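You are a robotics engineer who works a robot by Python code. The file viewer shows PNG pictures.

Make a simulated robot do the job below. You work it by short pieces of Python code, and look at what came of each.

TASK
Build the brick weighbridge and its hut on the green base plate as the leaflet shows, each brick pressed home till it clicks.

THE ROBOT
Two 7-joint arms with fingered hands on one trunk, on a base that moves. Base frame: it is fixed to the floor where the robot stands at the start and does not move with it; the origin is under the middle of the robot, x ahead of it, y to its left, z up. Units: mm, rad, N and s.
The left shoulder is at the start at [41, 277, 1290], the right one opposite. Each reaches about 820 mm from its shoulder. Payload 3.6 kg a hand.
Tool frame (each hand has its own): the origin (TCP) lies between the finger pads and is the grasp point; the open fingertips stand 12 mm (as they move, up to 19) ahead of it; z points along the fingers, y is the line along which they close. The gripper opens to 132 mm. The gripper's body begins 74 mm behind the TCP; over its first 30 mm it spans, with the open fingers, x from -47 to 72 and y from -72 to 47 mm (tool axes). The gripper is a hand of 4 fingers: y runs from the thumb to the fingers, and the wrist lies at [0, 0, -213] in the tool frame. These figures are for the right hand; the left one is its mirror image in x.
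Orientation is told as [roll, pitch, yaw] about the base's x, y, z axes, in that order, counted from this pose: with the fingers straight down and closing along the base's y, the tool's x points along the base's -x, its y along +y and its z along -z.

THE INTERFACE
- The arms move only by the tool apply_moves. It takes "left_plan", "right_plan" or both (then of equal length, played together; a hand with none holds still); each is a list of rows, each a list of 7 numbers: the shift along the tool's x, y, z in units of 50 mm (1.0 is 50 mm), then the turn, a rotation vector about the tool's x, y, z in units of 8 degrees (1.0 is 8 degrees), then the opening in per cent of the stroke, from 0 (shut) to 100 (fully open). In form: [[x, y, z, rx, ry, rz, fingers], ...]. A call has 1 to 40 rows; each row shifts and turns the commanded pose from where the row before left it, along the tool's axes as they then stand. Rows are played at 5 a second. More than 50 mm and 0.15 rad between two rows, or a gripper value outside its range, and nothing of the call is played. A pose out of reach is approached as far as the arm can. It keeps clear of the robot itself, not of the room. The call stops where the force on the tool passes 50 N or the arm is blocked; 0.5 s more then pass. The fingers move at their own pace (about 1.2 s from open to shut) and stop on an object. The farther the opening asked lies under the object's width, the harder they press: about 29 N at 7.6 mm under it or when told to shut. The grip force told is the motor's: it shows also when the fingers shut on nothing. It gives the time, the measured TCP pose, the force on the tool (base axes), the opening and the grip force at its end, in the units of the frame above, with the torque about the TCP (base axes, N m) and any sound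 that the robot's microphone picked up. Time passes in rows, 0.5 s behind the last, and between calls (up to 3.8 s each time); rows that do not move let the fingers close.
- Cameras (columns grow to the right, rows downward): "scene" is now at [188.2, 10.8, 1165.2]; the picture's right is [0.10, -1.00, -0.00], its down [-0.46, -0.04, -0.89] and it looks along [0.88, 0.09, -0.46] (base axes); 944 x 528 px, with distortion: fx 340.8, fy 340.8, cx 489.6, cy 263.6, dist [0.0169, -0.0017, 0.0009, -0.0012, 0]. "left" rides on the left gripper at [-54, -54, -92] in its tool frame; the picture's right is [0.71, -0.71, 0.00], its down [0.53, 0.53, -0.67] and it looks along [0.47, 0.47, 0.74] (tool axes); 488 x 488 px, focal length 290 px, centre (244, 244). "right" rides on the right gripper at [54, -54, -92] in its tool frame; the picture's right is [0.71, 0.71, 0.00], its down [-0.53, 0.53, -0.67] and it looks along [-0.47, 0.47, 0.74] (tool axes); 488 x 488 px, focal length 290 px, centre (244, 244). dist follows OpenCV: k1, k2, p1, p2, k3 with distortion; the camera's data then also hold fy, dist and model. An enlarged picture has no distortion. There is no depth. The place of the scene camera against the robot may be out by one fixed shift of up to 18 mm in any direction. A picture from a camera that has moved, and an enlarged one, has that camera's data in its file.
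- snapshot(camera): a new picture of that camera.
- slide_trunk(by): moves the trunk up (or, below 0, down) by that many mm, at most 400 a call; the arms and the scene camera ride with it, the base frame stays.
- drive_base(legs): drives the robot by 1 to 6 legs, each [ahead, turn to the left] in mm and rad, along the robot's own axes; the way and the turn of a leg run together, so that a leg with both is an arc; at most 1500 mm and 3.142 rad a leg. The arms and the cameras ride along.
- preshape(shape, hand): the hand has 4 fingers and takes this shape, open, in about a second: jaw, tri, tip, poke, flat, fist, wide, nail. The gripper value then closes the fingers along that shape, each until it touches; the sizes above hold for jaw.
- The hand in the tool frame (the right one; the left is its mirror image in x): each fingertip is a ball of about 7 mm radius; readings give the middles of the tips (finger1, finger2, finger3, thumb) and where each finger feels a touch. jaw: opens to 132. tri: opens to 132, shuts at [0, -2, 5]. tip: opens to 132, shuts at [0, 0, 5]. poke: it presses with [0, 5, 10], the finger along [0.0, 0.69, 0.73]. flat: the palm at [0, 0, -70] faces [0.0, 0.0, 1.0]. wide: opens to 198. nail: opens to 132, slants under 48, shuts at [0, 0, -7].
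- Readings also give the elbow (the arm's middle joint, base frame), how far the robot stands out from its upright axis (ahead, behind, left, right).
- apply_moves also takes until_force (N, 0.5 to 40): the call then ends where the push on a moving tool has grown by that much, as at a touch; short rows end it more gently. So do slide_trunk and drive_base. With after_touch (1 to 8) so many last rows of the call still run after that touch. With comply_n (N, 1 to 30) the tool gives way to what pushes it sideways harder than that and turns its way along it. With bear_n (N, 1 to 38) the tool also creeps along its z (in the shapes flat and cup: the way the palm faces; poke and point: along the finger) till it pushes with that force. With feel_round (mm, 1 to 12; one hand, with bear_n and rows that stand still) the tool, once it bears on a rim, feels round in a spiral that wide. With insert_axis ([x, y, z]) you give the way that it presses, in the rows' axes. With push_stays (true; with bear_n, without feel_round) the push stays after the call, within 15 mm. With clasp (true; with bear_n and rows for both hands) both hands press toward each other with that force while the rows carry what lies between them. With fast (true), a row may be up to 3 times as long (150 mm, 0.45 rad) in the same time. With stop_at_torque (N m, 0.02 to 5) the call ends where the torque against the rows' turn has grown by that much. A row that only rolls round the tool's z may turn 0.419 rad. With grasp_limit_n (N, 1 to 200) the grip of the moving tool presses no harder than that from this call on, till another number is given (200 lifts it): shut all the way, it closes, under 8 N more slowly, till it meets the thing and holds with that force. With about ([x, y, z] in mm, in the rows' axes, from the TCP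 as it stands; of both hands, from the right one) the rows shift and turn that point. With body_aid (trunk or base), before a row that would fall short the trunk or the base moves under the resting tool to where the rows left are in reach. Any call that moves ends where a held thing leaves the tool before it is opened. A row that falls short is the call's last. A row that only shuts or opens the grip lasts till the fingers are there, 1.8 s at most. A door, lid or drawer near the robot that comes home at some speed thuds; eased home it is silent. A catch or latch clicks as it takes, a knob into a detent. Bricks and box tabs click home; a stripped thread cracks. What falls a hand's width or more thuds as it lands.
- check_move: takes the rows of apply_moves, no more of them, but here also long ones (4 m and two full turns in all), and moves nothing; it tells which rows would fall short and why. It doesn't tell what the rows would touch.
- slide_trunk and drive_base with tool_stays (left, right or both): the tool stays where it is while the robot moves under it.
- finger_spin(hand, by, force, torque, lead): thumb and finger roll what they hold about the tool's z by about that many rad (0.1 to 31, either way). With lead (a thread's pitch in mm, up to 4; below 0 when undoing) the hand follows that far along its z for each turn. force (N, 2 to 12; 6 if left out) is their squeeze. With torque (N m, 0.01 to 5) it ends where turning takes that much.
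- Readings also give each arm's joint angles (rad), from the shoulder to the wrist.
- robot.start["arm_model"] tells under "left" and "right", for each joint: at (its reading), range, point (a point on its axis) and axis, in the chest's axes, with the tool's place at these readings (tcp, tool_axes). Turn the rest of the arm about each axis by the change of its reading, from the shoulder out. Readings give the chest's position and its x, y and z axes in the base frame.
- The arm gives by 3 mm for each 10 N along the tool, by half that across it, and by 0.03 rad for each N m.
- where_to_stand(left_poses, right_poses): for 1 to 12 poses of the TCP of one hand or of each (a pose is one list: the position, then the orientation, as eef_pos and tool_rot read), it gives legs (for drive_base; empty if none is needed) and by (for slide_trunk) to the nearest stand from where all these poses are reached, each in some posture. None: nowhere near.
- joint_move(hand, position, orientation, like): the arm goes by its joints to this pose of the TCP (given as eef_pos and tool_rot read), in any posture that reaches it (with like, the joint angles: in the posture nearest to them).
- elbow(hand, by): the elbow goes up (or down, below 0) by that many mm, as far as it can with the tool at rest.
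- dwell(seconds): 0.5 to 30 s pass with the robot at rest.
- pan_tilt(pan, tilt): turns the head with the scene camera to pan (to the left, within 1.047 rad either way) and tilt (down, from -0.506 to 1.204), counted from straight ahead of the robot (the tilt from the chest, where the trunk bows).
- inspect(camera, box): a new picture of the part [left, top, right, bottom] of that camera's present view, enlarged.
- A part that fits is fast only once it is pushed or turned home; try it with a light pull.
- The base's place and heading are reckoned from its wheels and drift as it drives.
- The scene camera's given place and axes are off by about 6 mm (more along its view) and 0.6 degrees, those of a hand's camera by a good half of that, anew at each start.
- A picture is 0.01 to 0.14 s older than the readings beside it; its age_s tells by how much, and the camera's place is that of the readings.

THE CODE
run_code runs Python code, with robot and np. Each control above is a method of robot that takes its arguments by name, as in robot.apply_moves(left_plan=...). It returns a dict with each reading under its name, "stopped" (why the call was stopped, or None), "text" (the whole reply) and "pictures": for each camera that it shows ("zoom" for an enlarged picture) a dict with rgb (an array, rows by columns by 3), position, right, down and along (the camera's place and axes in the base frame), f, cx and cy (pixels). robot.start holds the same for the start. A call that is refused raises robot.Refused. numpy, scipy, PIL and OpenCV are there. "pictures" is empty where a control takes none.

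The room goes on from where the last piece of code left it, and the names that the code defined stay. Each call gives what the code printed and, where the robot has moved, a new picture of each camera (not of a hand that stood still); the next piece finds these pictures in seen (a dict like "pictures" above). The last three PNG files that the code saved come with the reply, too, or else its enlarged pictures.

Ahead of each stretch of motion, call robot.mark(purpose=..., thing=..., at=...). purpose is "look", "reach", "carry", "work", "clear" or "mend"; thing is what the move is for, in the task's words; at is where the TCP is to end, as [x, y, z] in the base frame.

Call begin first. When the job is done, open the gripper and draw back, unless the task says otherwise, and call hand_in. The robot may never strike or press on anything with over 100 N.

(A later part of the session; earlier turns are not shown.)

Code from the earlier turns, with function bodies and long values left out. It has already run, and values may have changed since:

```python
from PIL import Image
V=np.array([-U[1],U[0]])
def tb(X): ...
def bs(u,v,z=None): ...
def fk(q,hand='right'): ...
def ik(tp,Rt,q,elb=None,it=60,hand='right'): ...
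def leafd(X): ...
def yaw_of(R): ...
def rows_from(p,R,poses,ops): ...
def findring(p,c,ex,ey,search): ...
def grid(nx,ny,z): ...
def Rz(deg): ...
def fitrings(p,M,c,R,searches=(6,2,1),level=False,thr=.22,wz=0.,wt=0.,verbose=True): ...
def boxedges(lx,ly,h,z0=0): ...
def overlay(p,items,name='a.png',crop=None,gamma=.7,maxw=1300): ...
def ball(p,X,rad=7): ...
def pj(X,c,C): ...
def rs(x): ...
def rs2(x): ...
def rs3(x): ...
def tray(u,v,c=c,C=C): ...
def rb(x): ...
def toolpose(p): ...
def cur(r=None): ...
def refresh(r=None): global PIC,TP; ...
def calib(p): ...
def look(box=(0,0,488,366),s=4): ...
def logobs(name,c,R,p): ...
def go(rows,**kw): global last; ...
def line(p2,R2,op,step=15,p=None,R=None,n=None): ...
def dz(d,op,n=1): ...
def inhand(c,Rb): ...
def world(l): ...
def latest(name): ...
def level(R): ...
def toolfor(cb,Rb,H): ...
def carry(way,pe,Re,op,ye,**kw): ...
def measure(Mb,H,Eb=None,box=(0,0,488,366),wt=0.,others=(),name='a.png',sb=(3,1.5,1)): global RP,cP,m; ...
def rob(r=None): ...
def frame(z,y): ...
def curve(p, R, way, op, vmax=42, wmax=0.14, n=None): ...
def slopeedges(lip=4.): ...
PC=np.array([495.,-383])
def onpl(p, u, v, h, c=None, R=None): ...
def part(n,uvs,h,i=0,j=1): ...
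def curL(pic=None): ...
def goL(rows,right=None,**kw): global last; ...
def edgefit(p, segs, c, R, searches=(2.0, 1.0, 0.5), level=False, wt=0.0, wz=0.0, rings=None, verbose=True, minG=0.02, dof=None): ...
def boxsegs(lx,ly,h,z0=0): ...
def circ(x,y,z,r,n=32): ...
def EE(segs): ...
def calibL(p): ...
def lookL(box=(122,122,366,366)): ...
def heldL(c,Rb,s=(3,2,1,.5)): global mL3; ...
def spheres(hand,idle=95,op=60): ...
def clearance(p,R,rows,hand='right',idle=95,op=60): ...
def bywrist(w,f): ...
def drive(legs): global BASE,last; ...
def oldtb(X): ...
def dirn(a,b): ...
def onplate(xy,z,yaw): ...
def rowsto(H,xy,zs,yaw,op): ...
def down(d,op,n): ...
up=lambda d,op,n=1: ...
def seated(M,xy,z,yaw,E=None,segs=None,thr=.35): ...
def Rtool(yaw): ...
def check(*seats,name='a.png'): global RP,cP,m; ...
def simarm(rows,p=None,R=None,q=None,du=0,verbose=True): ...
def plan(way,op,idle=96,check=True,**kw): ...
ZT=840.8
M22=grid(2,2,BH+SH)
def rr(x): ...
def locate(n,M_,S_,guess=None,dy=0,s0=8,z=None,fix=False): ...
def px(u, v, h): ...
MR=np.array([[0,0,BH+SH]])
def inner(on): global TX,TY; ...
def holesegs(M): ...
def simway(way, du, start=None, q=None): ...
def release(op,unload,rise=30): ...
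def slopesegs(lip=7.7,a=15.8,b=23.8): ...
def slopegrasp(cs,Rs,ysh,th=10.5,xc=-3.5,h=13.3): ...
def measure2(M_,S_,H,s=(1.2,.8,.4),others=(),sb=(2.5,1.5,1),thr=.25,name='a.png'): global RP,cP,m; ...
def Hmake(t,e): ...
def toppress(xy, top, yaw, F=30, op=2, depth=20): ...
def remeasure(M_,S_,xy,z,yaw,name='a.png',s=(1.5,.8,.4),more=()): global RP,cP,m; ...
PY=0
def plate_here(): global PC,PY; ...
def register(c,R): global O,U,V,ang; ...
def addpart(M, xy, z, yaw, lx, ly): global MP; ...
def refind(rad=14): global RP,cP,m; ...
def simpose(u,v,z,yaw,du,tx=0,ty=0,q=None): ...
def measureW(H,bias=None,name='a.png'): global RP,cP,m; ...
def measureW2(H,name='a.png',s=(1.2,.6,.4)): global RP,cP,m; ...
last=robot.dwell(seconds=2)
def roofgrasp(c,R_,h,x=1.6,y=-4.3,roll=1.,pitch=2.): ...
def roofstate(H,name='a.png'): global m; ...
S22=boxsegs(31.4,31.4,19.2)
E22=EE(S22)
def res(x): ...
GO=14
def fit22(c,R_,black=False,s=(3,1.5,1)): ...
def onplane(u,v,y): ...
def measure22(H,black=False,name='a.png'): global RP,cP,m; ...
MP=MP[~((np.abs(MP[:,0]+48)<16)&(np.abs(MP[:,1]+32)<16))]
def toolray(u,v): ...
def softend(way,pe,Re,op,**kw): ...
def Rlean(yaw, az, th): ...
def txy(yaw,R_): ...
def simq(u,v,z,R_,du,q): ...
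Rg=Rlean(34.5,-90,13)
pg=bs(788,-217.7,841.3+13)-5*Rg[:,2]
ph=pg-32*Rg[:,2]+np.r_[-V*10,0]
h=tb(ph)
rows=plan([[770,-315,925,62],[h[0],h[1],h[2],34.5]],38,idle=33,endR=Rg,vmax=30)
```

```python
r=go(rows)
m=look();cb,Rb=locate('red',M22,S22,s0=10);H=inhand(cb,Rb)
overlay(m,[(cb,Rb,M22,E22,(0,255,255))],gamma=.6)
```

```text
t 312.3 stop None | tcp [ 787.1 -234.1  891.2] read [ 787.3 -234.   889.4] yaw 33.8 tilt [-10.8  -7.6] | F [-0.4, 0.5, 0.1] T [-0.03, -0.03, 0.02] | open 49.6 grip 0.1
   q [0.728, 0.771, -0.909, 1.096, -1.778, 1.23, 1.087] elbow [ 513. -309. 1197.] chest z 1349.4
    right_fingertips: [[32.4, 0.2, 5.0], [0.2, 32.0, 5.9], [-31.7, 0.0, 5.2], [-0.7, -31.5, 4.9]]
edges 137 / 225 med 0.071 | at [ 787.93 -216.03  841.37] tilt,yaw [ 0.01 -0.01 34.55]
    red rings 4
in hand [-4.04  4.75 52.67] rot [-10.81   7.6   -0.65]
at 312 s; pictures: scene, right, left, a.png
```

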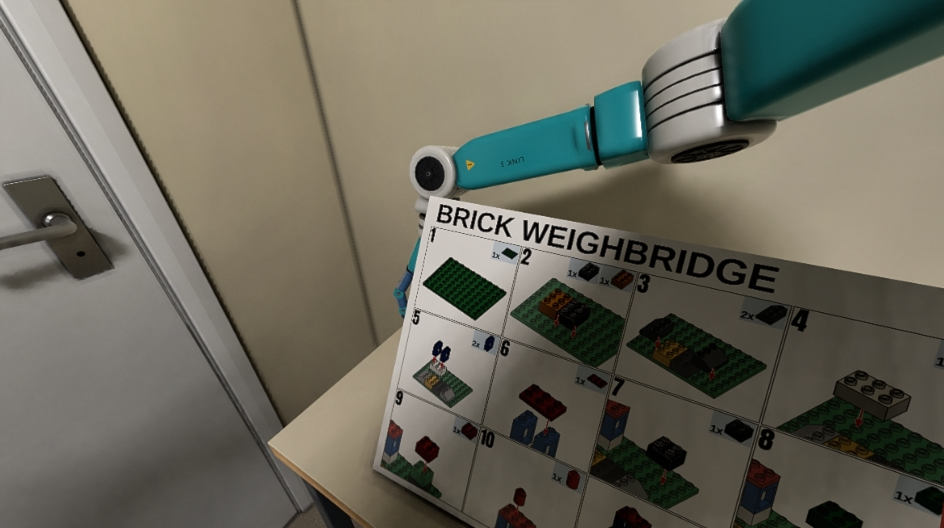

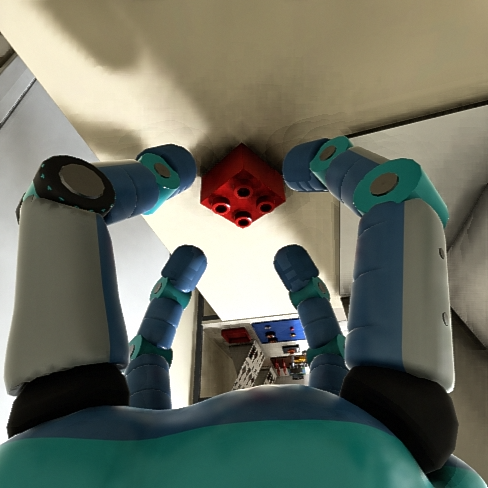

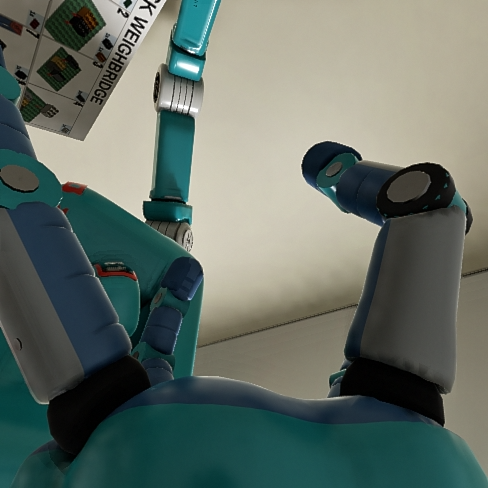

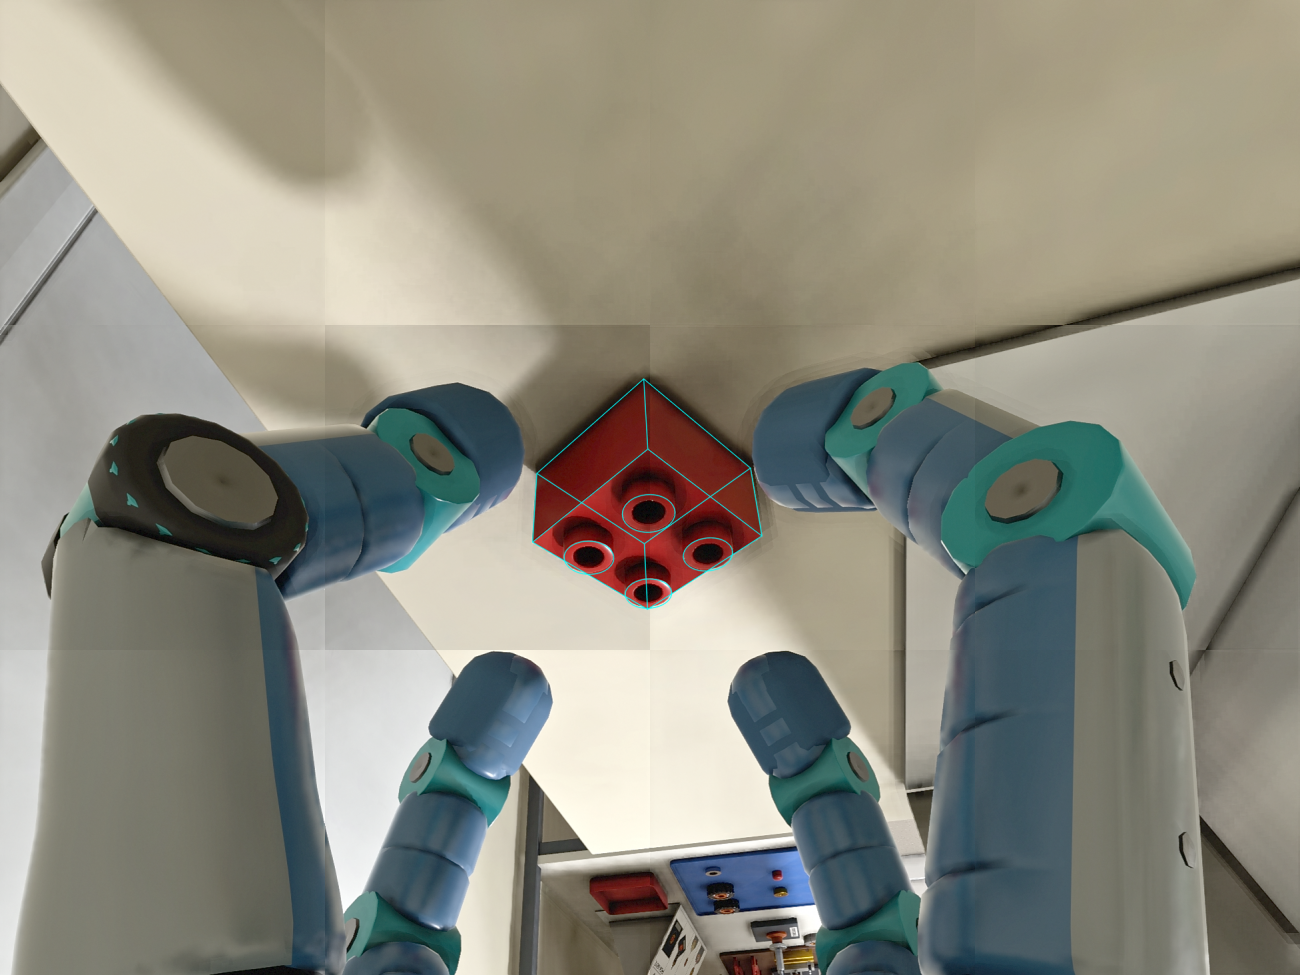

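```python
cw,Rw=cb.copy(),level(Rb)
Rg=Rlean(34.55,-90,11.5);pg=cw+[0,0,13.0]-5*Rg[:,2]
p,R=cur();rows=rows_from(p,R,[(pg-d*Rg[:,2],Rg) for d in (26,17,9,3,0)],[32]*5)
clearance(p,R,rows,'right',30,44);simarm(rows)
r=go(rows+[[0,0,0,0,0,0,32]]+[[0,0,0,0,0,0,GO]]*2,grasp_limit_n=12)
m=look();cb,Rb=fit22(cw,Rw,False,(5,2,1));cb,Rb,ok=fitrings(m,M22,cb,Rb,searches=(2,1));Hh=inhand(cb,Rb)
cb,Rb=edgefit(m,S22+holesegs(M22),cb,Rb,searches=(.8,.5,.4),minG=.008);H=inhand(cb,Rb)
p,R=cur();print('touch',[None if x is None else np.round(Rb.T@(p+R@np.array(x)-cb),1).tolist() for x in last.get('right_touch') or []])
overlay(m,[(cb,Rb,M22,E22,(0,255,255))],gamma=.55,crop='auto')
```

```text
clear of leaflet 45 (row 0 ) of wall 147 (row 0 )
sim: err 0.0 arm-leaflet 26 elbow-wall 128 min|q6| 1.18 margin 0.79 end q [ 0.73  0.68 -0.95  1.   -1.83  1.18  1.09] elbow [ 523. -287. 1182.]
t 314.5 stop None | tcp [ 786.9 -218.3  860. ] read [ 785.2 -219.6  859.2] yaw 34.0 tilt [-9.4 -6.4] | F [-0.2, 0.5, 0.3] T [-0.02, -0.02, -0.03] | open 31.3 grip 11.9
   q [0.726, 0.696, -0.953, 1.026, -1.834, 1.178, 1.105] elbow [ 519. -293. 1186.] chest z 1349.4
    right_mean force: [0.35, -0.01, -0.09]
    right_fingertips: [[19.4, 0.5, 3.7], [-0.8, 20.0, 4.6], [-20.1, -0.3, 4.0], [0.2, -19.6, 3.6]]
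    right_touch: [[16.1, -0.1, 5.0], [-0.1, 16.3, 3.7], [-15.6, -0.5, 4.4], [0.4, -15.7, 4.9]]
rings 4 / 4 med err 0.026 max 0.04 score 0.57 | at [ 787.42 -215.5   842.94] tilt,yaw [ 2.87 -2.27 34.57]
rings 4 / 4 med err 0.024 max 0.03 score 0.56 | at [ 787.47 -215.37  842.89] tilt,yaw [ 2.96 -2.42 34.54]
in hand [-0.18 -0.77 17.31] rot [-6.39  4.01 -0.11]
edges 180 / 321 med 0.094 | at [ 787.48 -215.63  843.08] tilt,yaw [ 2.69 -2.28 34.23]
in hand [-0.07 -0.95 17.07] rot [-6.7   4.1  -0.43]
touch [[-17.0, -0.5, 10.9], [-1.1, 15.6, 15.3], [14.6, -1.0, 13.7], [-1.2, -16.1, 10.3]]
at 315 s; pictures: scene, right, a.png
```

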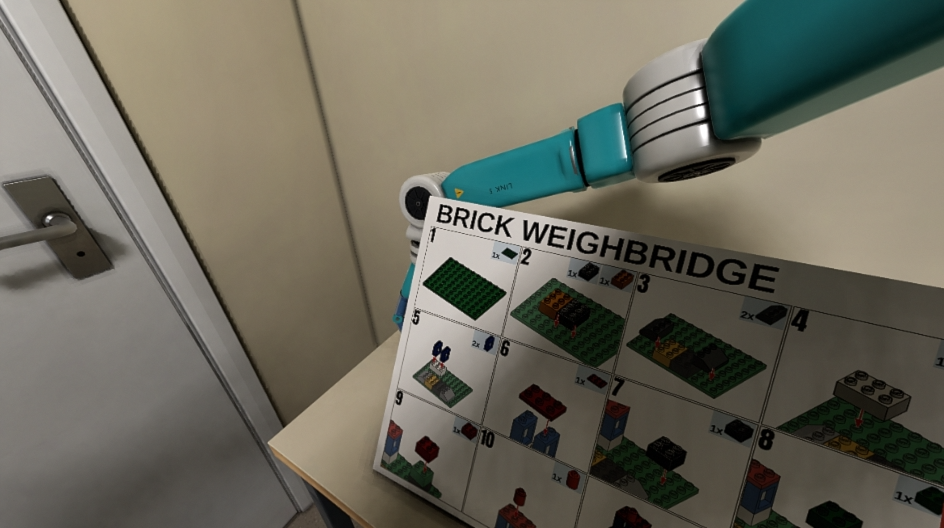

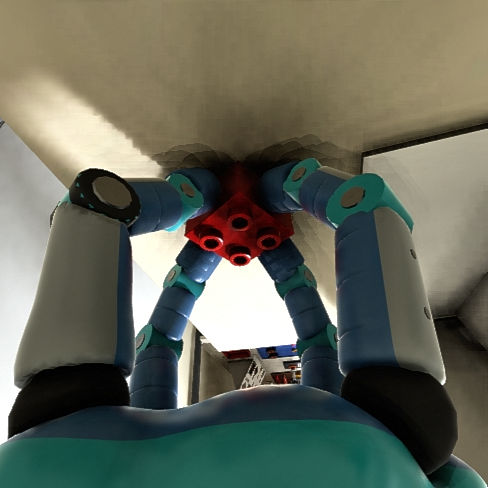

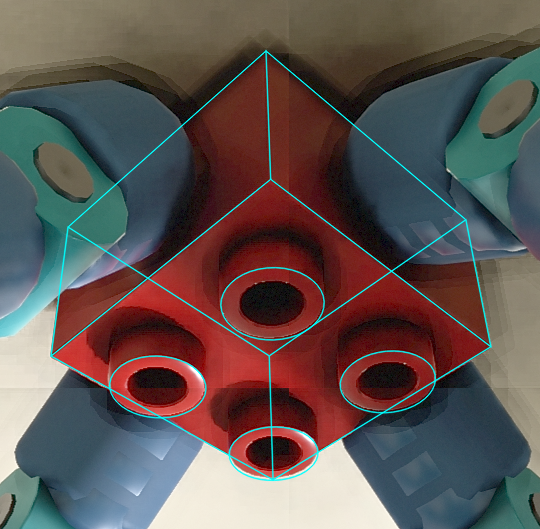

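```python
robot.mark(purpose='carry',thing='red 2x2 brick',at=[float(x) for x in bs(431,-421,847.3+38.4+17)])
t=tb(cur()[0])
rows=plan([[t[0],t[1]-6,t[2]+20,35],[772,-300,920,62],[700,-365,945,120],[660,-385,950,150]],GO,idle=25,vmax=34)
r=go(rows)
drive([[-190,0]])
m=look();cP,RP=bs(*PC,847.3),Rz(PY);refind(7);register(cP,RP)
p,R=cur();cb,Rb=fit22(p+R@Hh[0],R@Hh[1],False,(4,2,1));cb,Rb,ok=fitrings(m,M22,cb,Rb,searches=(2,1));Hh=inhand(cb,Rb)
overlay(m,[(cP,RP,MP,None,(255,0,255)),(cb,Rb,M22,E22,(0,255,255))],gamma=.6)
```

```text
16 rows; clear of leaflet 45 (row 0 ) of wall 50 (row 15 )
sim: err 0.0 arm-leaflet 30 elbow-wall 29 min|q6| 1.13 margin 0.67 end q [ 0.57  1.32 -1.    1.55 -1.74  1.13 -0.88] elbow [ 400. -400. 1290.]
every row is in reach
t 318.2 stop None | tcp [ 661.4 -385.2  949.3] read [ 659.6 -384.8  948.4] yaw 150.4 tilt [ 0.  -0.1] | F [-1.5, 0.4, 0.2] T [0.01, 0.03, -0.02] | open 30.8 grip 11.9
   q [0.579, 1.33, -1.005, 1.557, -1.738, 1.126, -0.881] elbow [ 400. -401. 1291.] chest z 1349.4
    right_fingertips: [[19.4, 0.5, 3.7], [-0.8, 20.0, 4.6], [-20.1, -0.3, 4.0], [0.2, -19.6, 3.6]]
    right_touch: [[14.9, -0.7, 5.4], [-0.4, 15.4, 3.7], [-16.2, 0.3, 4.3], [0.3, -15.8, 4.8]]
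t 320.3 stop None robot at [173. 215.] -10.0 tcp [ 476. -351.  948.] open 30.3 12.0 elbow [ 214. -367. 1294.]
3.8243483901023865 (np.int64(7), np.int64(0))
rings 26 / 58 med err 0.042 max 0.2 score 0.61 | at [ 483.95 -389.11  846.95] tilt,yaw [-0.04  0.08 -1.48]
map moved by [4.  1.5] 0.45 robot at [173. 216.] -10.4
rings 4 / 4 med err 0.031 max 0.04 score 0.55 | at [ 472.74 -350.96  931.02] tilt,yaw [ -6.42   4.13 149.81]
rings 4 / 4 med err 0.029 max 0.03 score 0.55 | at [ 472.8  -350.96  931.05] tilt,yaw [ -6.44   4.21 149.82]
in hand [-0.   -1.12 17.25] rot [-6.47  4.39 -0.3 ]
at 320 s; pictures: scene, right, left, a.png
```

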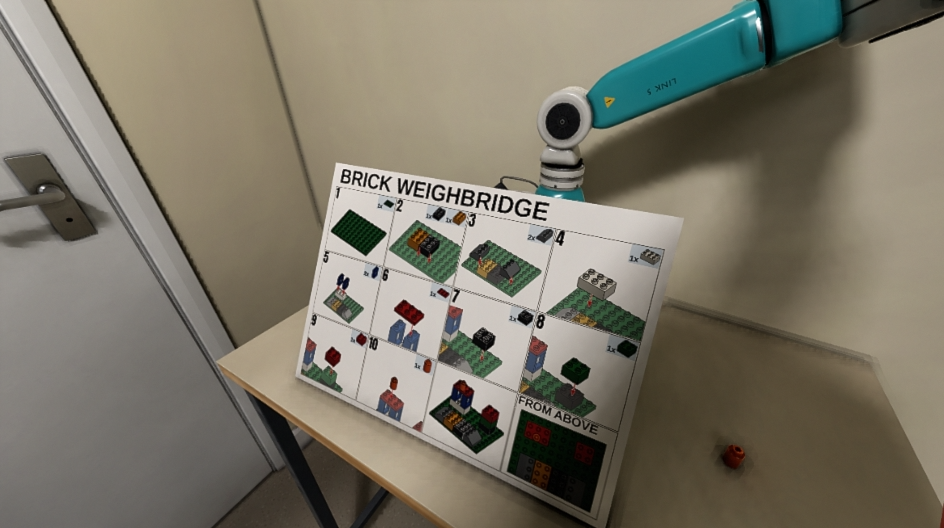

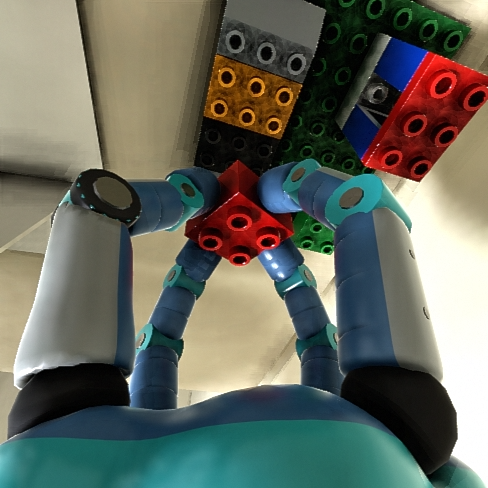

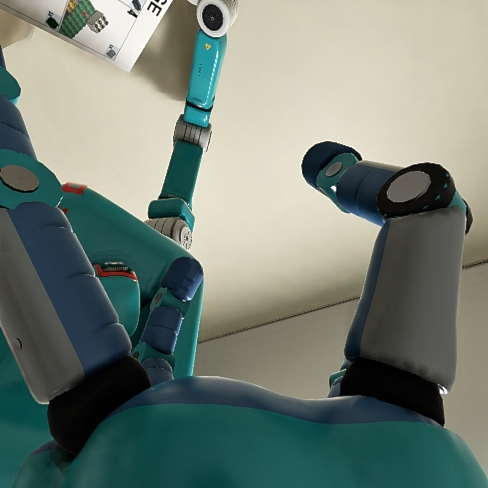

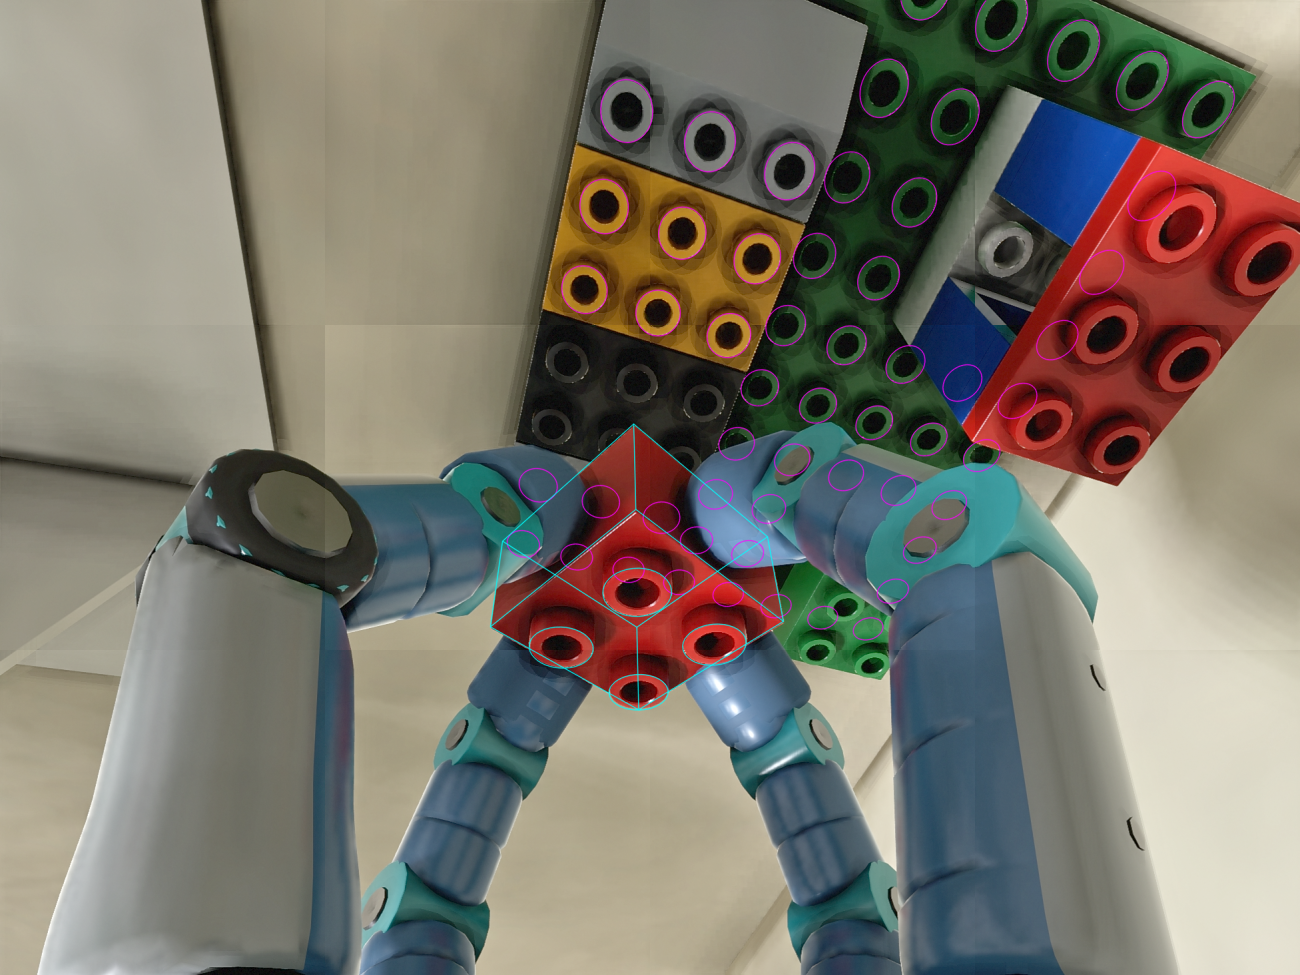

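```python
pe,Re=toolfor(*onplate((-48,-32),38.4+8.5,180),Hh);e=tb(pe);ye=(yaw_of(Re)+90)%360-90;print(e,ye,np.round(Rz(0).T@-Re[:,2],2))
rows=softend([[448,-392,936,166],[e[0]+1,e[1]+3,e[2]+6,ye]],pe,Re,GO,vmax=26)
p,R=cur();clearance(p,R,rows,'right',25,32);simarm(rows)
r=go(rows)
H2=measure22(Hh)
```

```text
[ 432.348 -420.095  911.15 ] 177.86797091105512 [0.08 0.11 0.99]
clear of leaflet 109 (row 0 ) of wall 14 (row 6 )
sim: err 0.0 arm-leaflet 112 elbow-wall 62 min|q6| 1.09 margin 0.87 end q [ 0.56  1.3  -1.08  1.37 -1.79  1.09 -1.49] elbow [ 209. -365. 1279.]
t 322.2 stop None | tcp [ 431.5 -421.4  911.1] read [ 431.7 -419.2  911.5] yaw 177.7 tilt [-6.4 -4.8] | F [0.8, 1.2, -0.8] T [0.0, 0.01, -0.01] | open 30.3 grip 11.8
   q [0.55, 1.312, -1.082, 1.381, -1.791, 1.089, -1.478] elbow [ 206. -367. 1282.] chest z 1348.1
    right_fingertips: [[19.4, 0.5, 3.7], [1.0, 20.1, 6.1], [-20.2, 0.6, 5.1], [0.2, -19.6, 3.6]]
    right_touch: [[15.3, -0.5, 5.3], [0.8, 15.9, 3.9], [-15.5, 0.4, 3.6], [-0.3, -16.6, 5.4]]
rings 25 / 58 med err 0.059 max 0.24 score 0.6 | at [ 479.19 -392.54  846.54] tilt,yaw [ 0.04  0.18 -2.08]
rings 4 / 4 med err 0.051 max 0.06 score 0.5 | at [ 430.37 -421.9   894.09] tilt,yaw [ -0.12  -0.24 177.92]
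rings: on plate [-47.88 -31.08  47.42] rot [  -0.08   -0.05 -180.  ]
edges 195 / 321 med 0.084 | at [ 429.98 -422.26  893.75] tilt,yaw [ -0.24  -0.35 177.91]
in hand [-0.06 -1.   17.38] rot [-6.69  4.44 -0.33]
on plate [-48.25 -31.46  47.08] rot [ -0.2   -0.17 179.99]
at 322 s; pictures: scene, right, a.png
```

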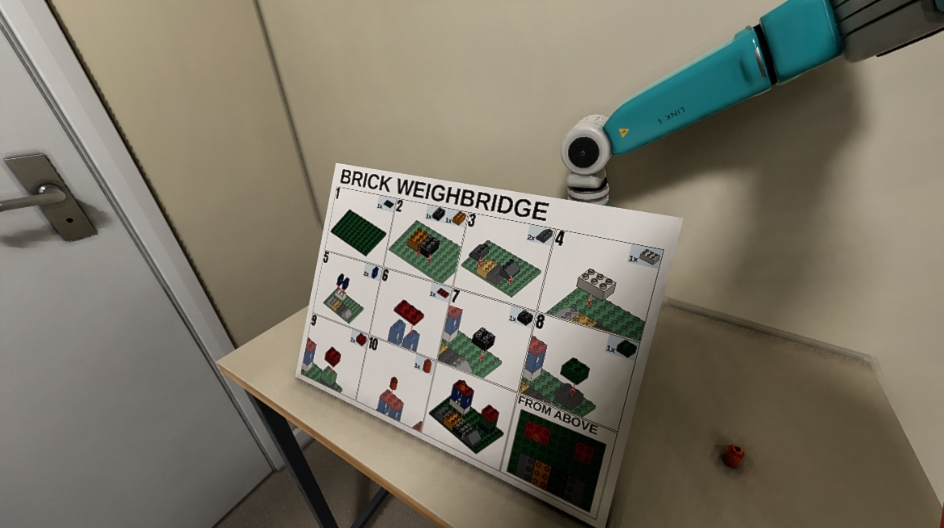

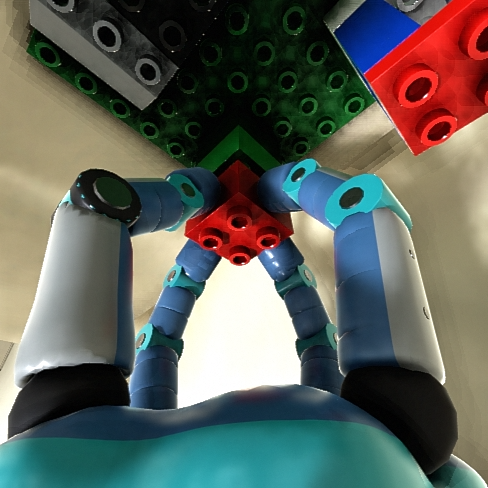

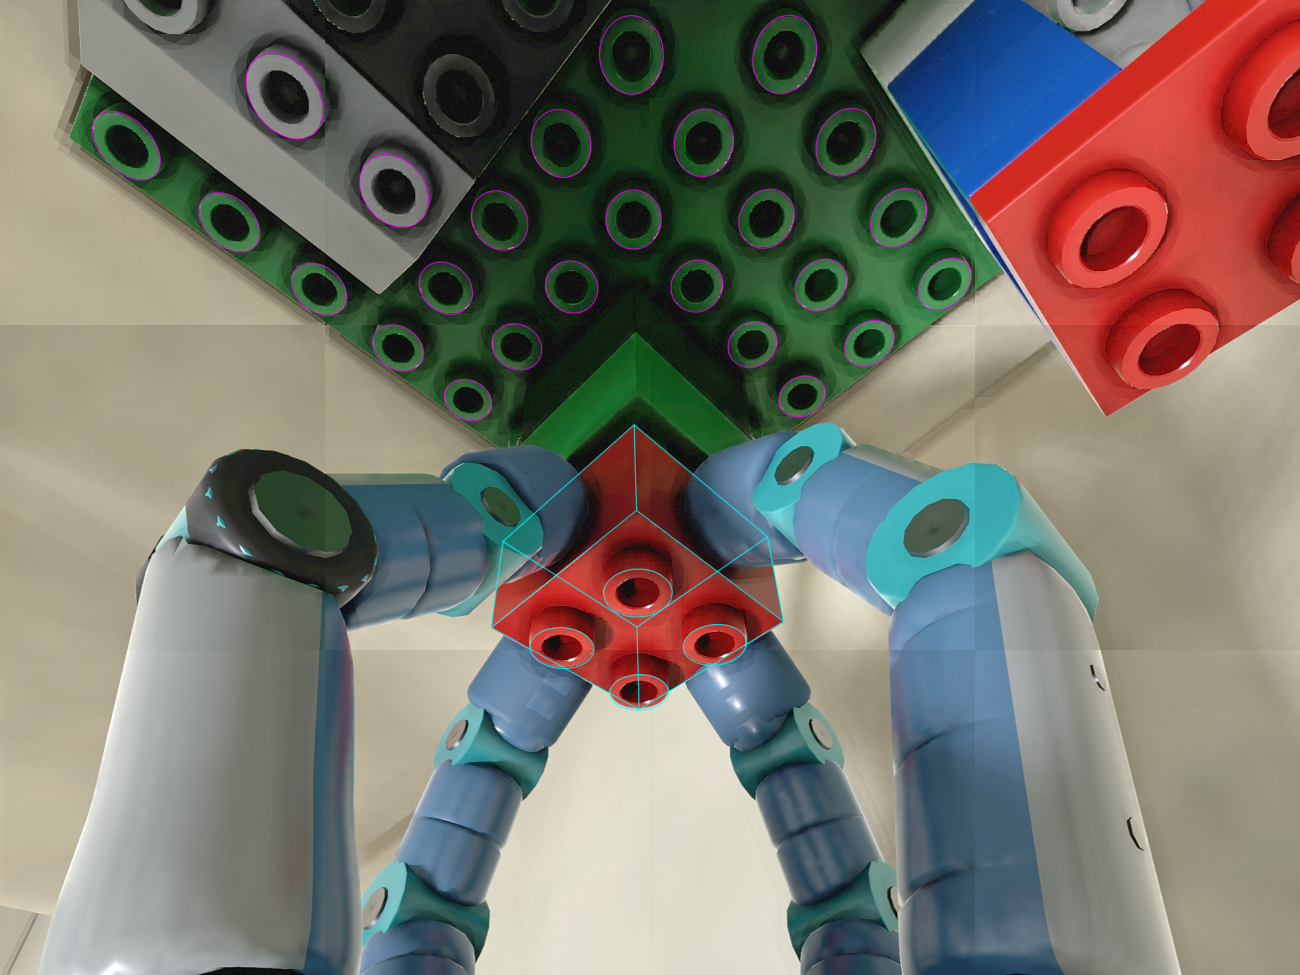

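```python
Hh=Hmake((0.1,-1.17,17.2),(-6.6,4.4,-0.32))
r=go(rowsto(Hh,(-48,-31.95),38.4+np.array([7.8,6.6,5.6,4.7,3.8,3,2.2,1.4,.6,-.2,-1]),180,GO),until_force=3.5)
H2=measure22(Hh)
```

```text
t 324.5 stop stopped in row 9 (right hand): the force on the tool changed by as much as was asked; the commanded pose now lies on the row's line, as far along as the tool got | tcp [ 431.3 -419.6  905.9] read [ 431.5 -420.6  905.8] yaw 177.7 tilt [-6.7 -4.1] | F [-0.2, -0.7, 2.0] T [-0.01, 0.02, 0.03] | open 30.7 grip 11.8
   q [0.541, 1.306, -1.084, 1.372, -1.801, 1.065, -1.477] elbow [ 207. -366. 1278.] chest z 1348.1
    right_fingertips: [[19.4, 0.5, 3.7], [1.0, 20.1, 6.1], [-20.2, 0.6, 5.1], [0.2, -19.6, 3.6]]
    right_touch: [[15.5, 0.1, 5.3], [-0.5, 15.8, 4.4], [-16.2, 0.3, 3.5], [0.6, -16.2, 4.4]]
    stopped in row 9 (right hand): the force on the tool changed by as much as was asked; the commanded pose now lies on the row's line, as far along as the tool got
rings 25 / 58 med err 0.059 max 0.22 score 0.57 | at [ 479.22 -390.01  847.16] tilt,yaw [-0.03  0.19 -1.96]
rings 4 / 4 med err 0.052 max 0.06 score 0.5 | at [ 430.33 -420.32  889.18] tilt,yaw [  0.1    0.32 178.  ]
rings: on plate [-47.97 -31.98  41.84] rot [  0.07   0.51 179.96]
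edges 206 / 321 med 0.065 | at [ 430.   -420.63  888.9 ] tilt,yaw [ -0.01   0.2  177.85]
in hand [-0.05 -0.89 17.07] rot [-6.73  4.29 -0.37]
on plate [-48.29 -32.3   41.56] rot [ -0.04   0.4  179.8 ]
at 324 s; pictures: scene, right, a.png
```

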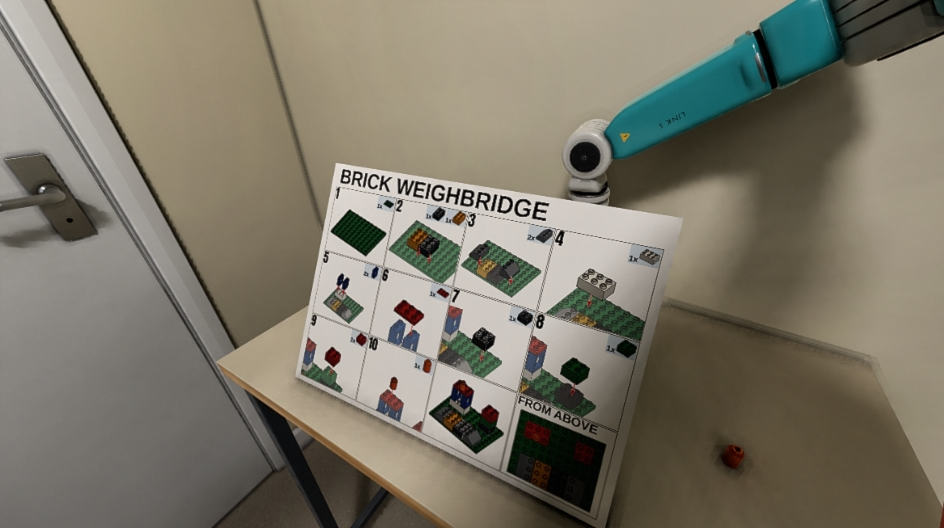

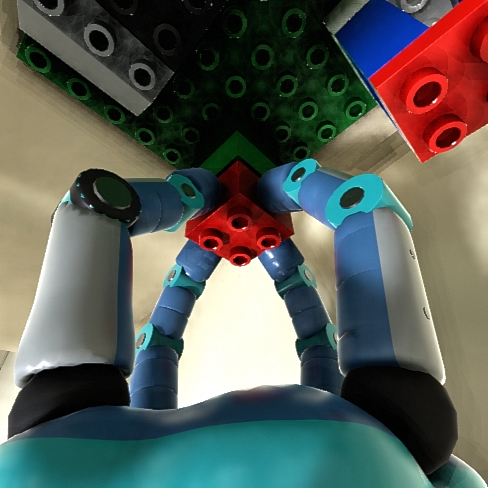

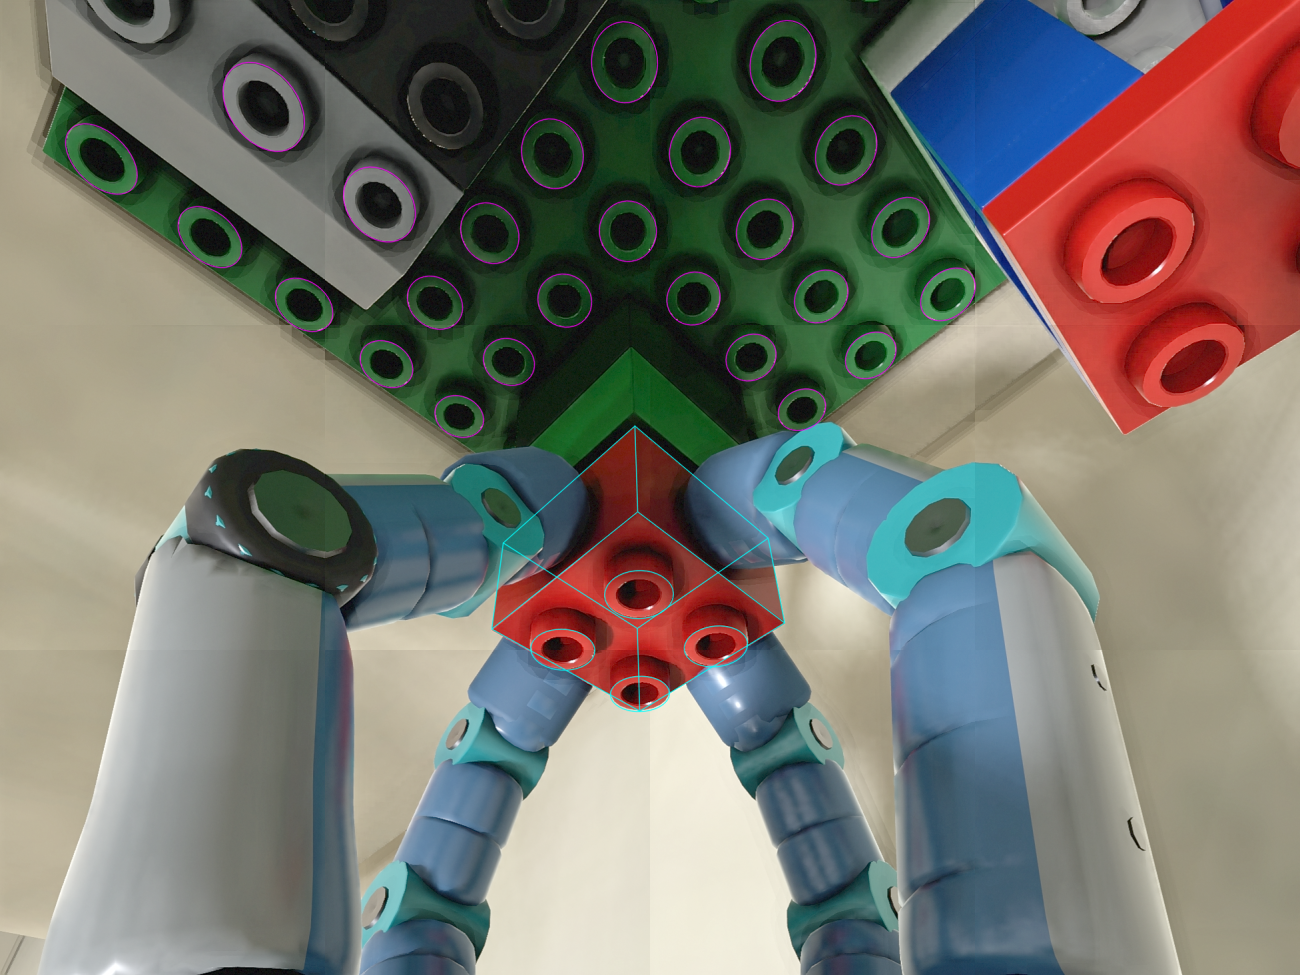

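```python
robot.mark(purpose='work',thing='red 2x2 brick (press home)',at=[float(x) for x in toolfor(*onplate((-48,-32),38.4,180),Hh)[0]])
r=go(down(13,GO,11),until_force=22,grasp_limit_n=21)
H2=measure22(H2)
```

```text
t 327.1 stop None | tcp [ 432.4 -420.2  899.8] read [ 431.1 -421.6  900.5] yaw 177.7 tilt [-6.8 -3.9] | F [-4.0, 1.2, 19.3] T [0.07, 0.04, 0.03] | open 31.5 grip 21.0
   q [0.539, 1.286, -1.086, 1.344, -1.803, 1.058, -1.487] elbow [ 210. -364. 1274.] chest z 1349.6
    right_fingertips: [[19.4, 0.5, 3.7], [0.5, 19.7, 3.5], [-20.2, -0.4, 3.2], [0.5, -18.8, 2.9]]
    right_touch: [[15.5, 0.3, 4.2], [0.1, 16.1, 3.3], [-16.3, 0.2, 4.1], [0.0, -16.0, 4.3]]
    heard: click
rings 24 / 58 med err 0.065 max 0.26 score 0.58 | at [ 480.18 -390.5   846.01] tilt,yaw [ 0.01  0.14 -1.96]
rings 4 / 4 med err 0.044 max 0.06 score 0.5 | at [ 431.38 -420.73  884.71] tilt,yaw [  0.09   0.03 177.92]
rings: on plate [-47.83 -31.87  38.58] rot [  0.1    0.17 179.88]
edges 194 / 321 med 0.077 | at [ 430.82 -421.19  884.3 ] tilt,yaw [  0.12  -0.35 177.83]
in hand [-0.46 -0.77 15.59] rot [-6.7   3.52 -0.27]
on plate [-48.38 -32.36  38.17] rot [  0.13  -0.2  179.79]
at 327 s; pictures: scene, right, left, a.png
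```

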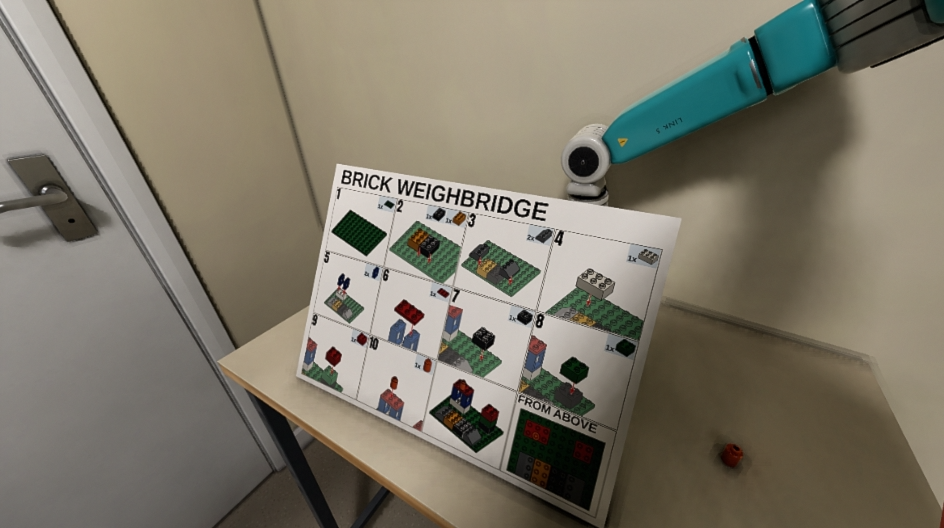

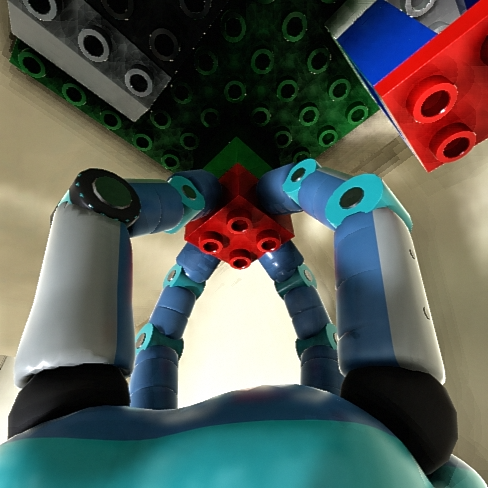

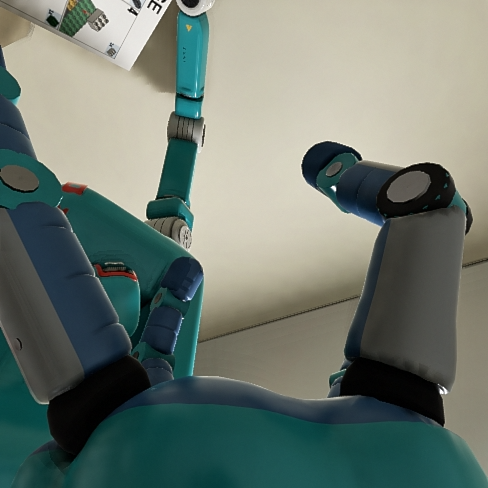

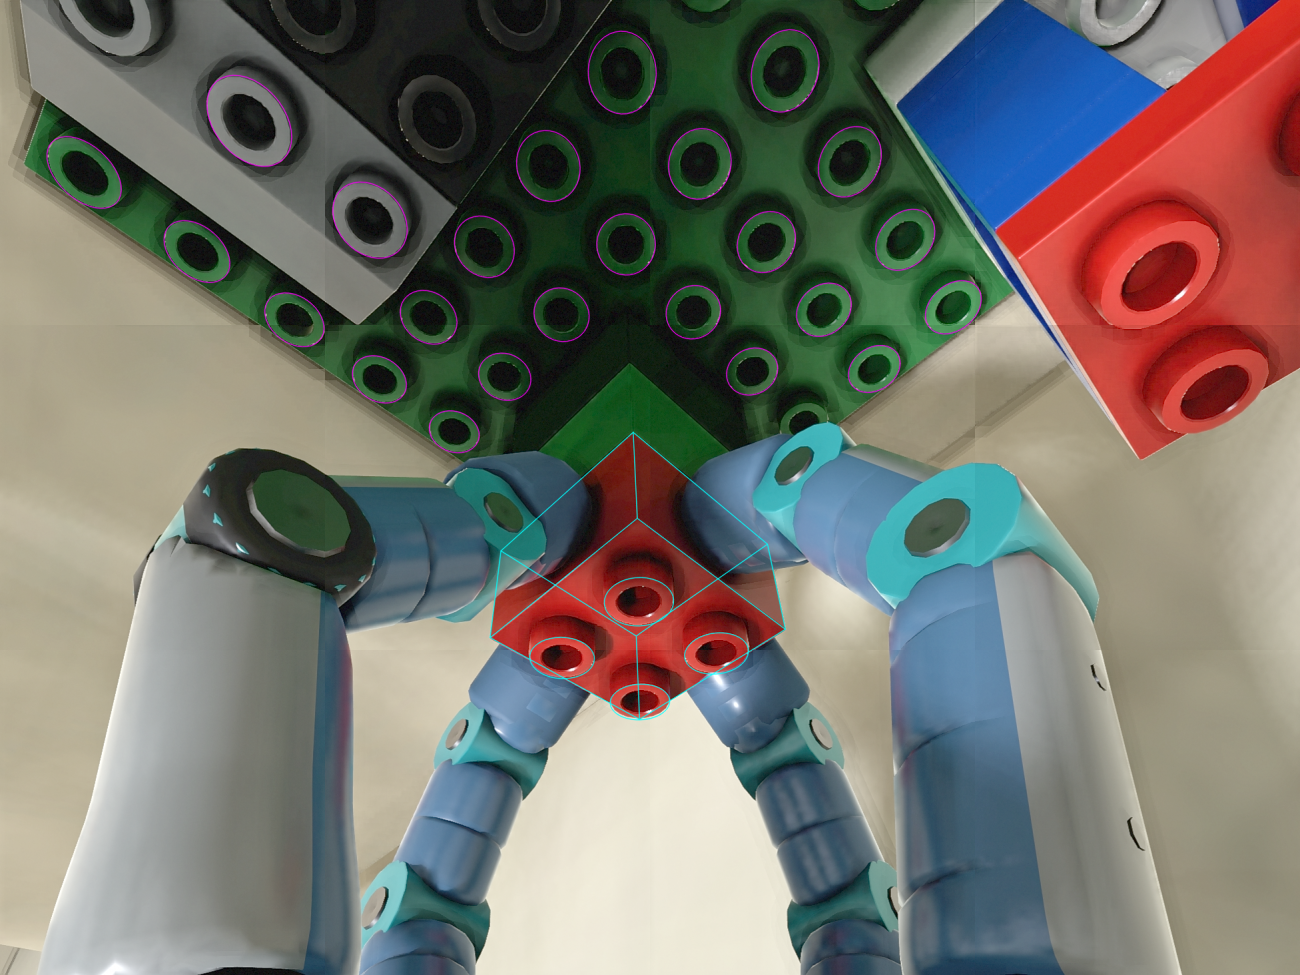

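```python
robot.mark(purpose='clear',thing='red 2x2 brick',at=[float(x) for x in cur()[0]+[0,0,30]])
r=release(30,8,rise=28)
m=look();refind(7);plate_here();it=seated(M22,(-48,-32),38.4,0,E22);overlay(m,[it],'b.png',crop='auto')
robot.mark(purpose='reach',thing='orange round 1x1',at=[float(x) for x in bs(196.2,-220.6,ZT+18)])
rows=plan([[380,-390,932,178],[240,-300,910,178],[196.2,-222,886,178]],26,idle=26,vmax=38)
r=go(rows)
SR=[(circ(0,0,19.2,7.7),None)]+holesegs(MR)
m=look();cb,Rb,ok=fitrings(m,MR,bs(196.2,-220.6,841.3),Rz(0),searches=(6,2,1),level=True,wz=3);H=inhand(cb,Rb)
overlay(m,[(cb,Rb,MR,[circ(0,0,19.2,7.7),circ(0,0,0,7.7)],(0,255,255))],gamma=.7,crop='auto');im=Image.open('a.png');im.resize((im.width*3,im.height*3),Image.LANCZOS).save('a.png')
```

```text
t 329.1 stop None | tcp [ 432.6 -419.7  927.1] read [ 431.5 -419.4  928.7] yaw 177.9 tilt [-6.6 -4. ] | F [0.4, -0.5, 0.1] T [0.02, 0.01, -0.02] | open 39.1 grip 0.1
   q [0.553, 1.353, -1.07, 1.429, -1.782, 1.098, -1.464] elbow [ 205. -371. 1295.] chest z 1348.5
    right_fingertips: [[25.5, 0.1, 5.6], [0.1, 26.0, 5.1], [-26.1, 0.0, 5.2], [0.3, -26.1, 5.1]]
0.890302300453186 (np.int64(0), np.int64(0))
rings 25 / 58 med err 0.059 max 0.27 score 0.61 | at [ 479.72 -390.35  846.47] tilt,yaw [ 0.06  0.14 -1.78]
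plate at [ 479.7 -390.3] -1.78
  seat (-48, -32) rings 4 off [-0.02  0.07 -0.12] rot [ 0.22 -0.14 -0.18]
10 rows; clear of leaflet 37 (row 8 ) of wall 22 (row 0 )
sim: err 0.0 arm-leaflet 82 elbow-wall 50 min|q6| 0.69 margin 0.21 end q [-0.08  1.56 -1.16  2.29 -2.65  0.79 -0.53] elbow [  85. -372. 1320.]
every row is in reach
t 331.5 stop None | tcp [ 195.1 -222.1  887.9] read [ 194.9 -222.5  886.6] yaw 177.5 tilt [-0.1 -0.1] | F [0.6, 0.7, -0.1] T [-0.01, 0.02, -0.03] | open 35.3 grip 0.1
   q [-0.11, 1.567, -1.126, 2.297, -2.651, 0.792, -0.529] elbow [  82. -373. 1321.] chest z 1348.5
    right_fingertips: [[24.4, -0.5, 4.7], [0.1, 24.8, 5.5], [-23.7, -0.2, 5.1], [0.4, -24.1, 5.1]]
rings 1 / 1 med err 0.0 max 0.0 score 0.37 | at [ 195.73 -217.91  841.3 ] tilt,yaw [-0.  0.  0.]
in hand [ 0.57 -4.33 46.57] rot [   0.1    -0.09 -177.54]
at 332 s; pictures: scene, right, left, b.png, a.png
```

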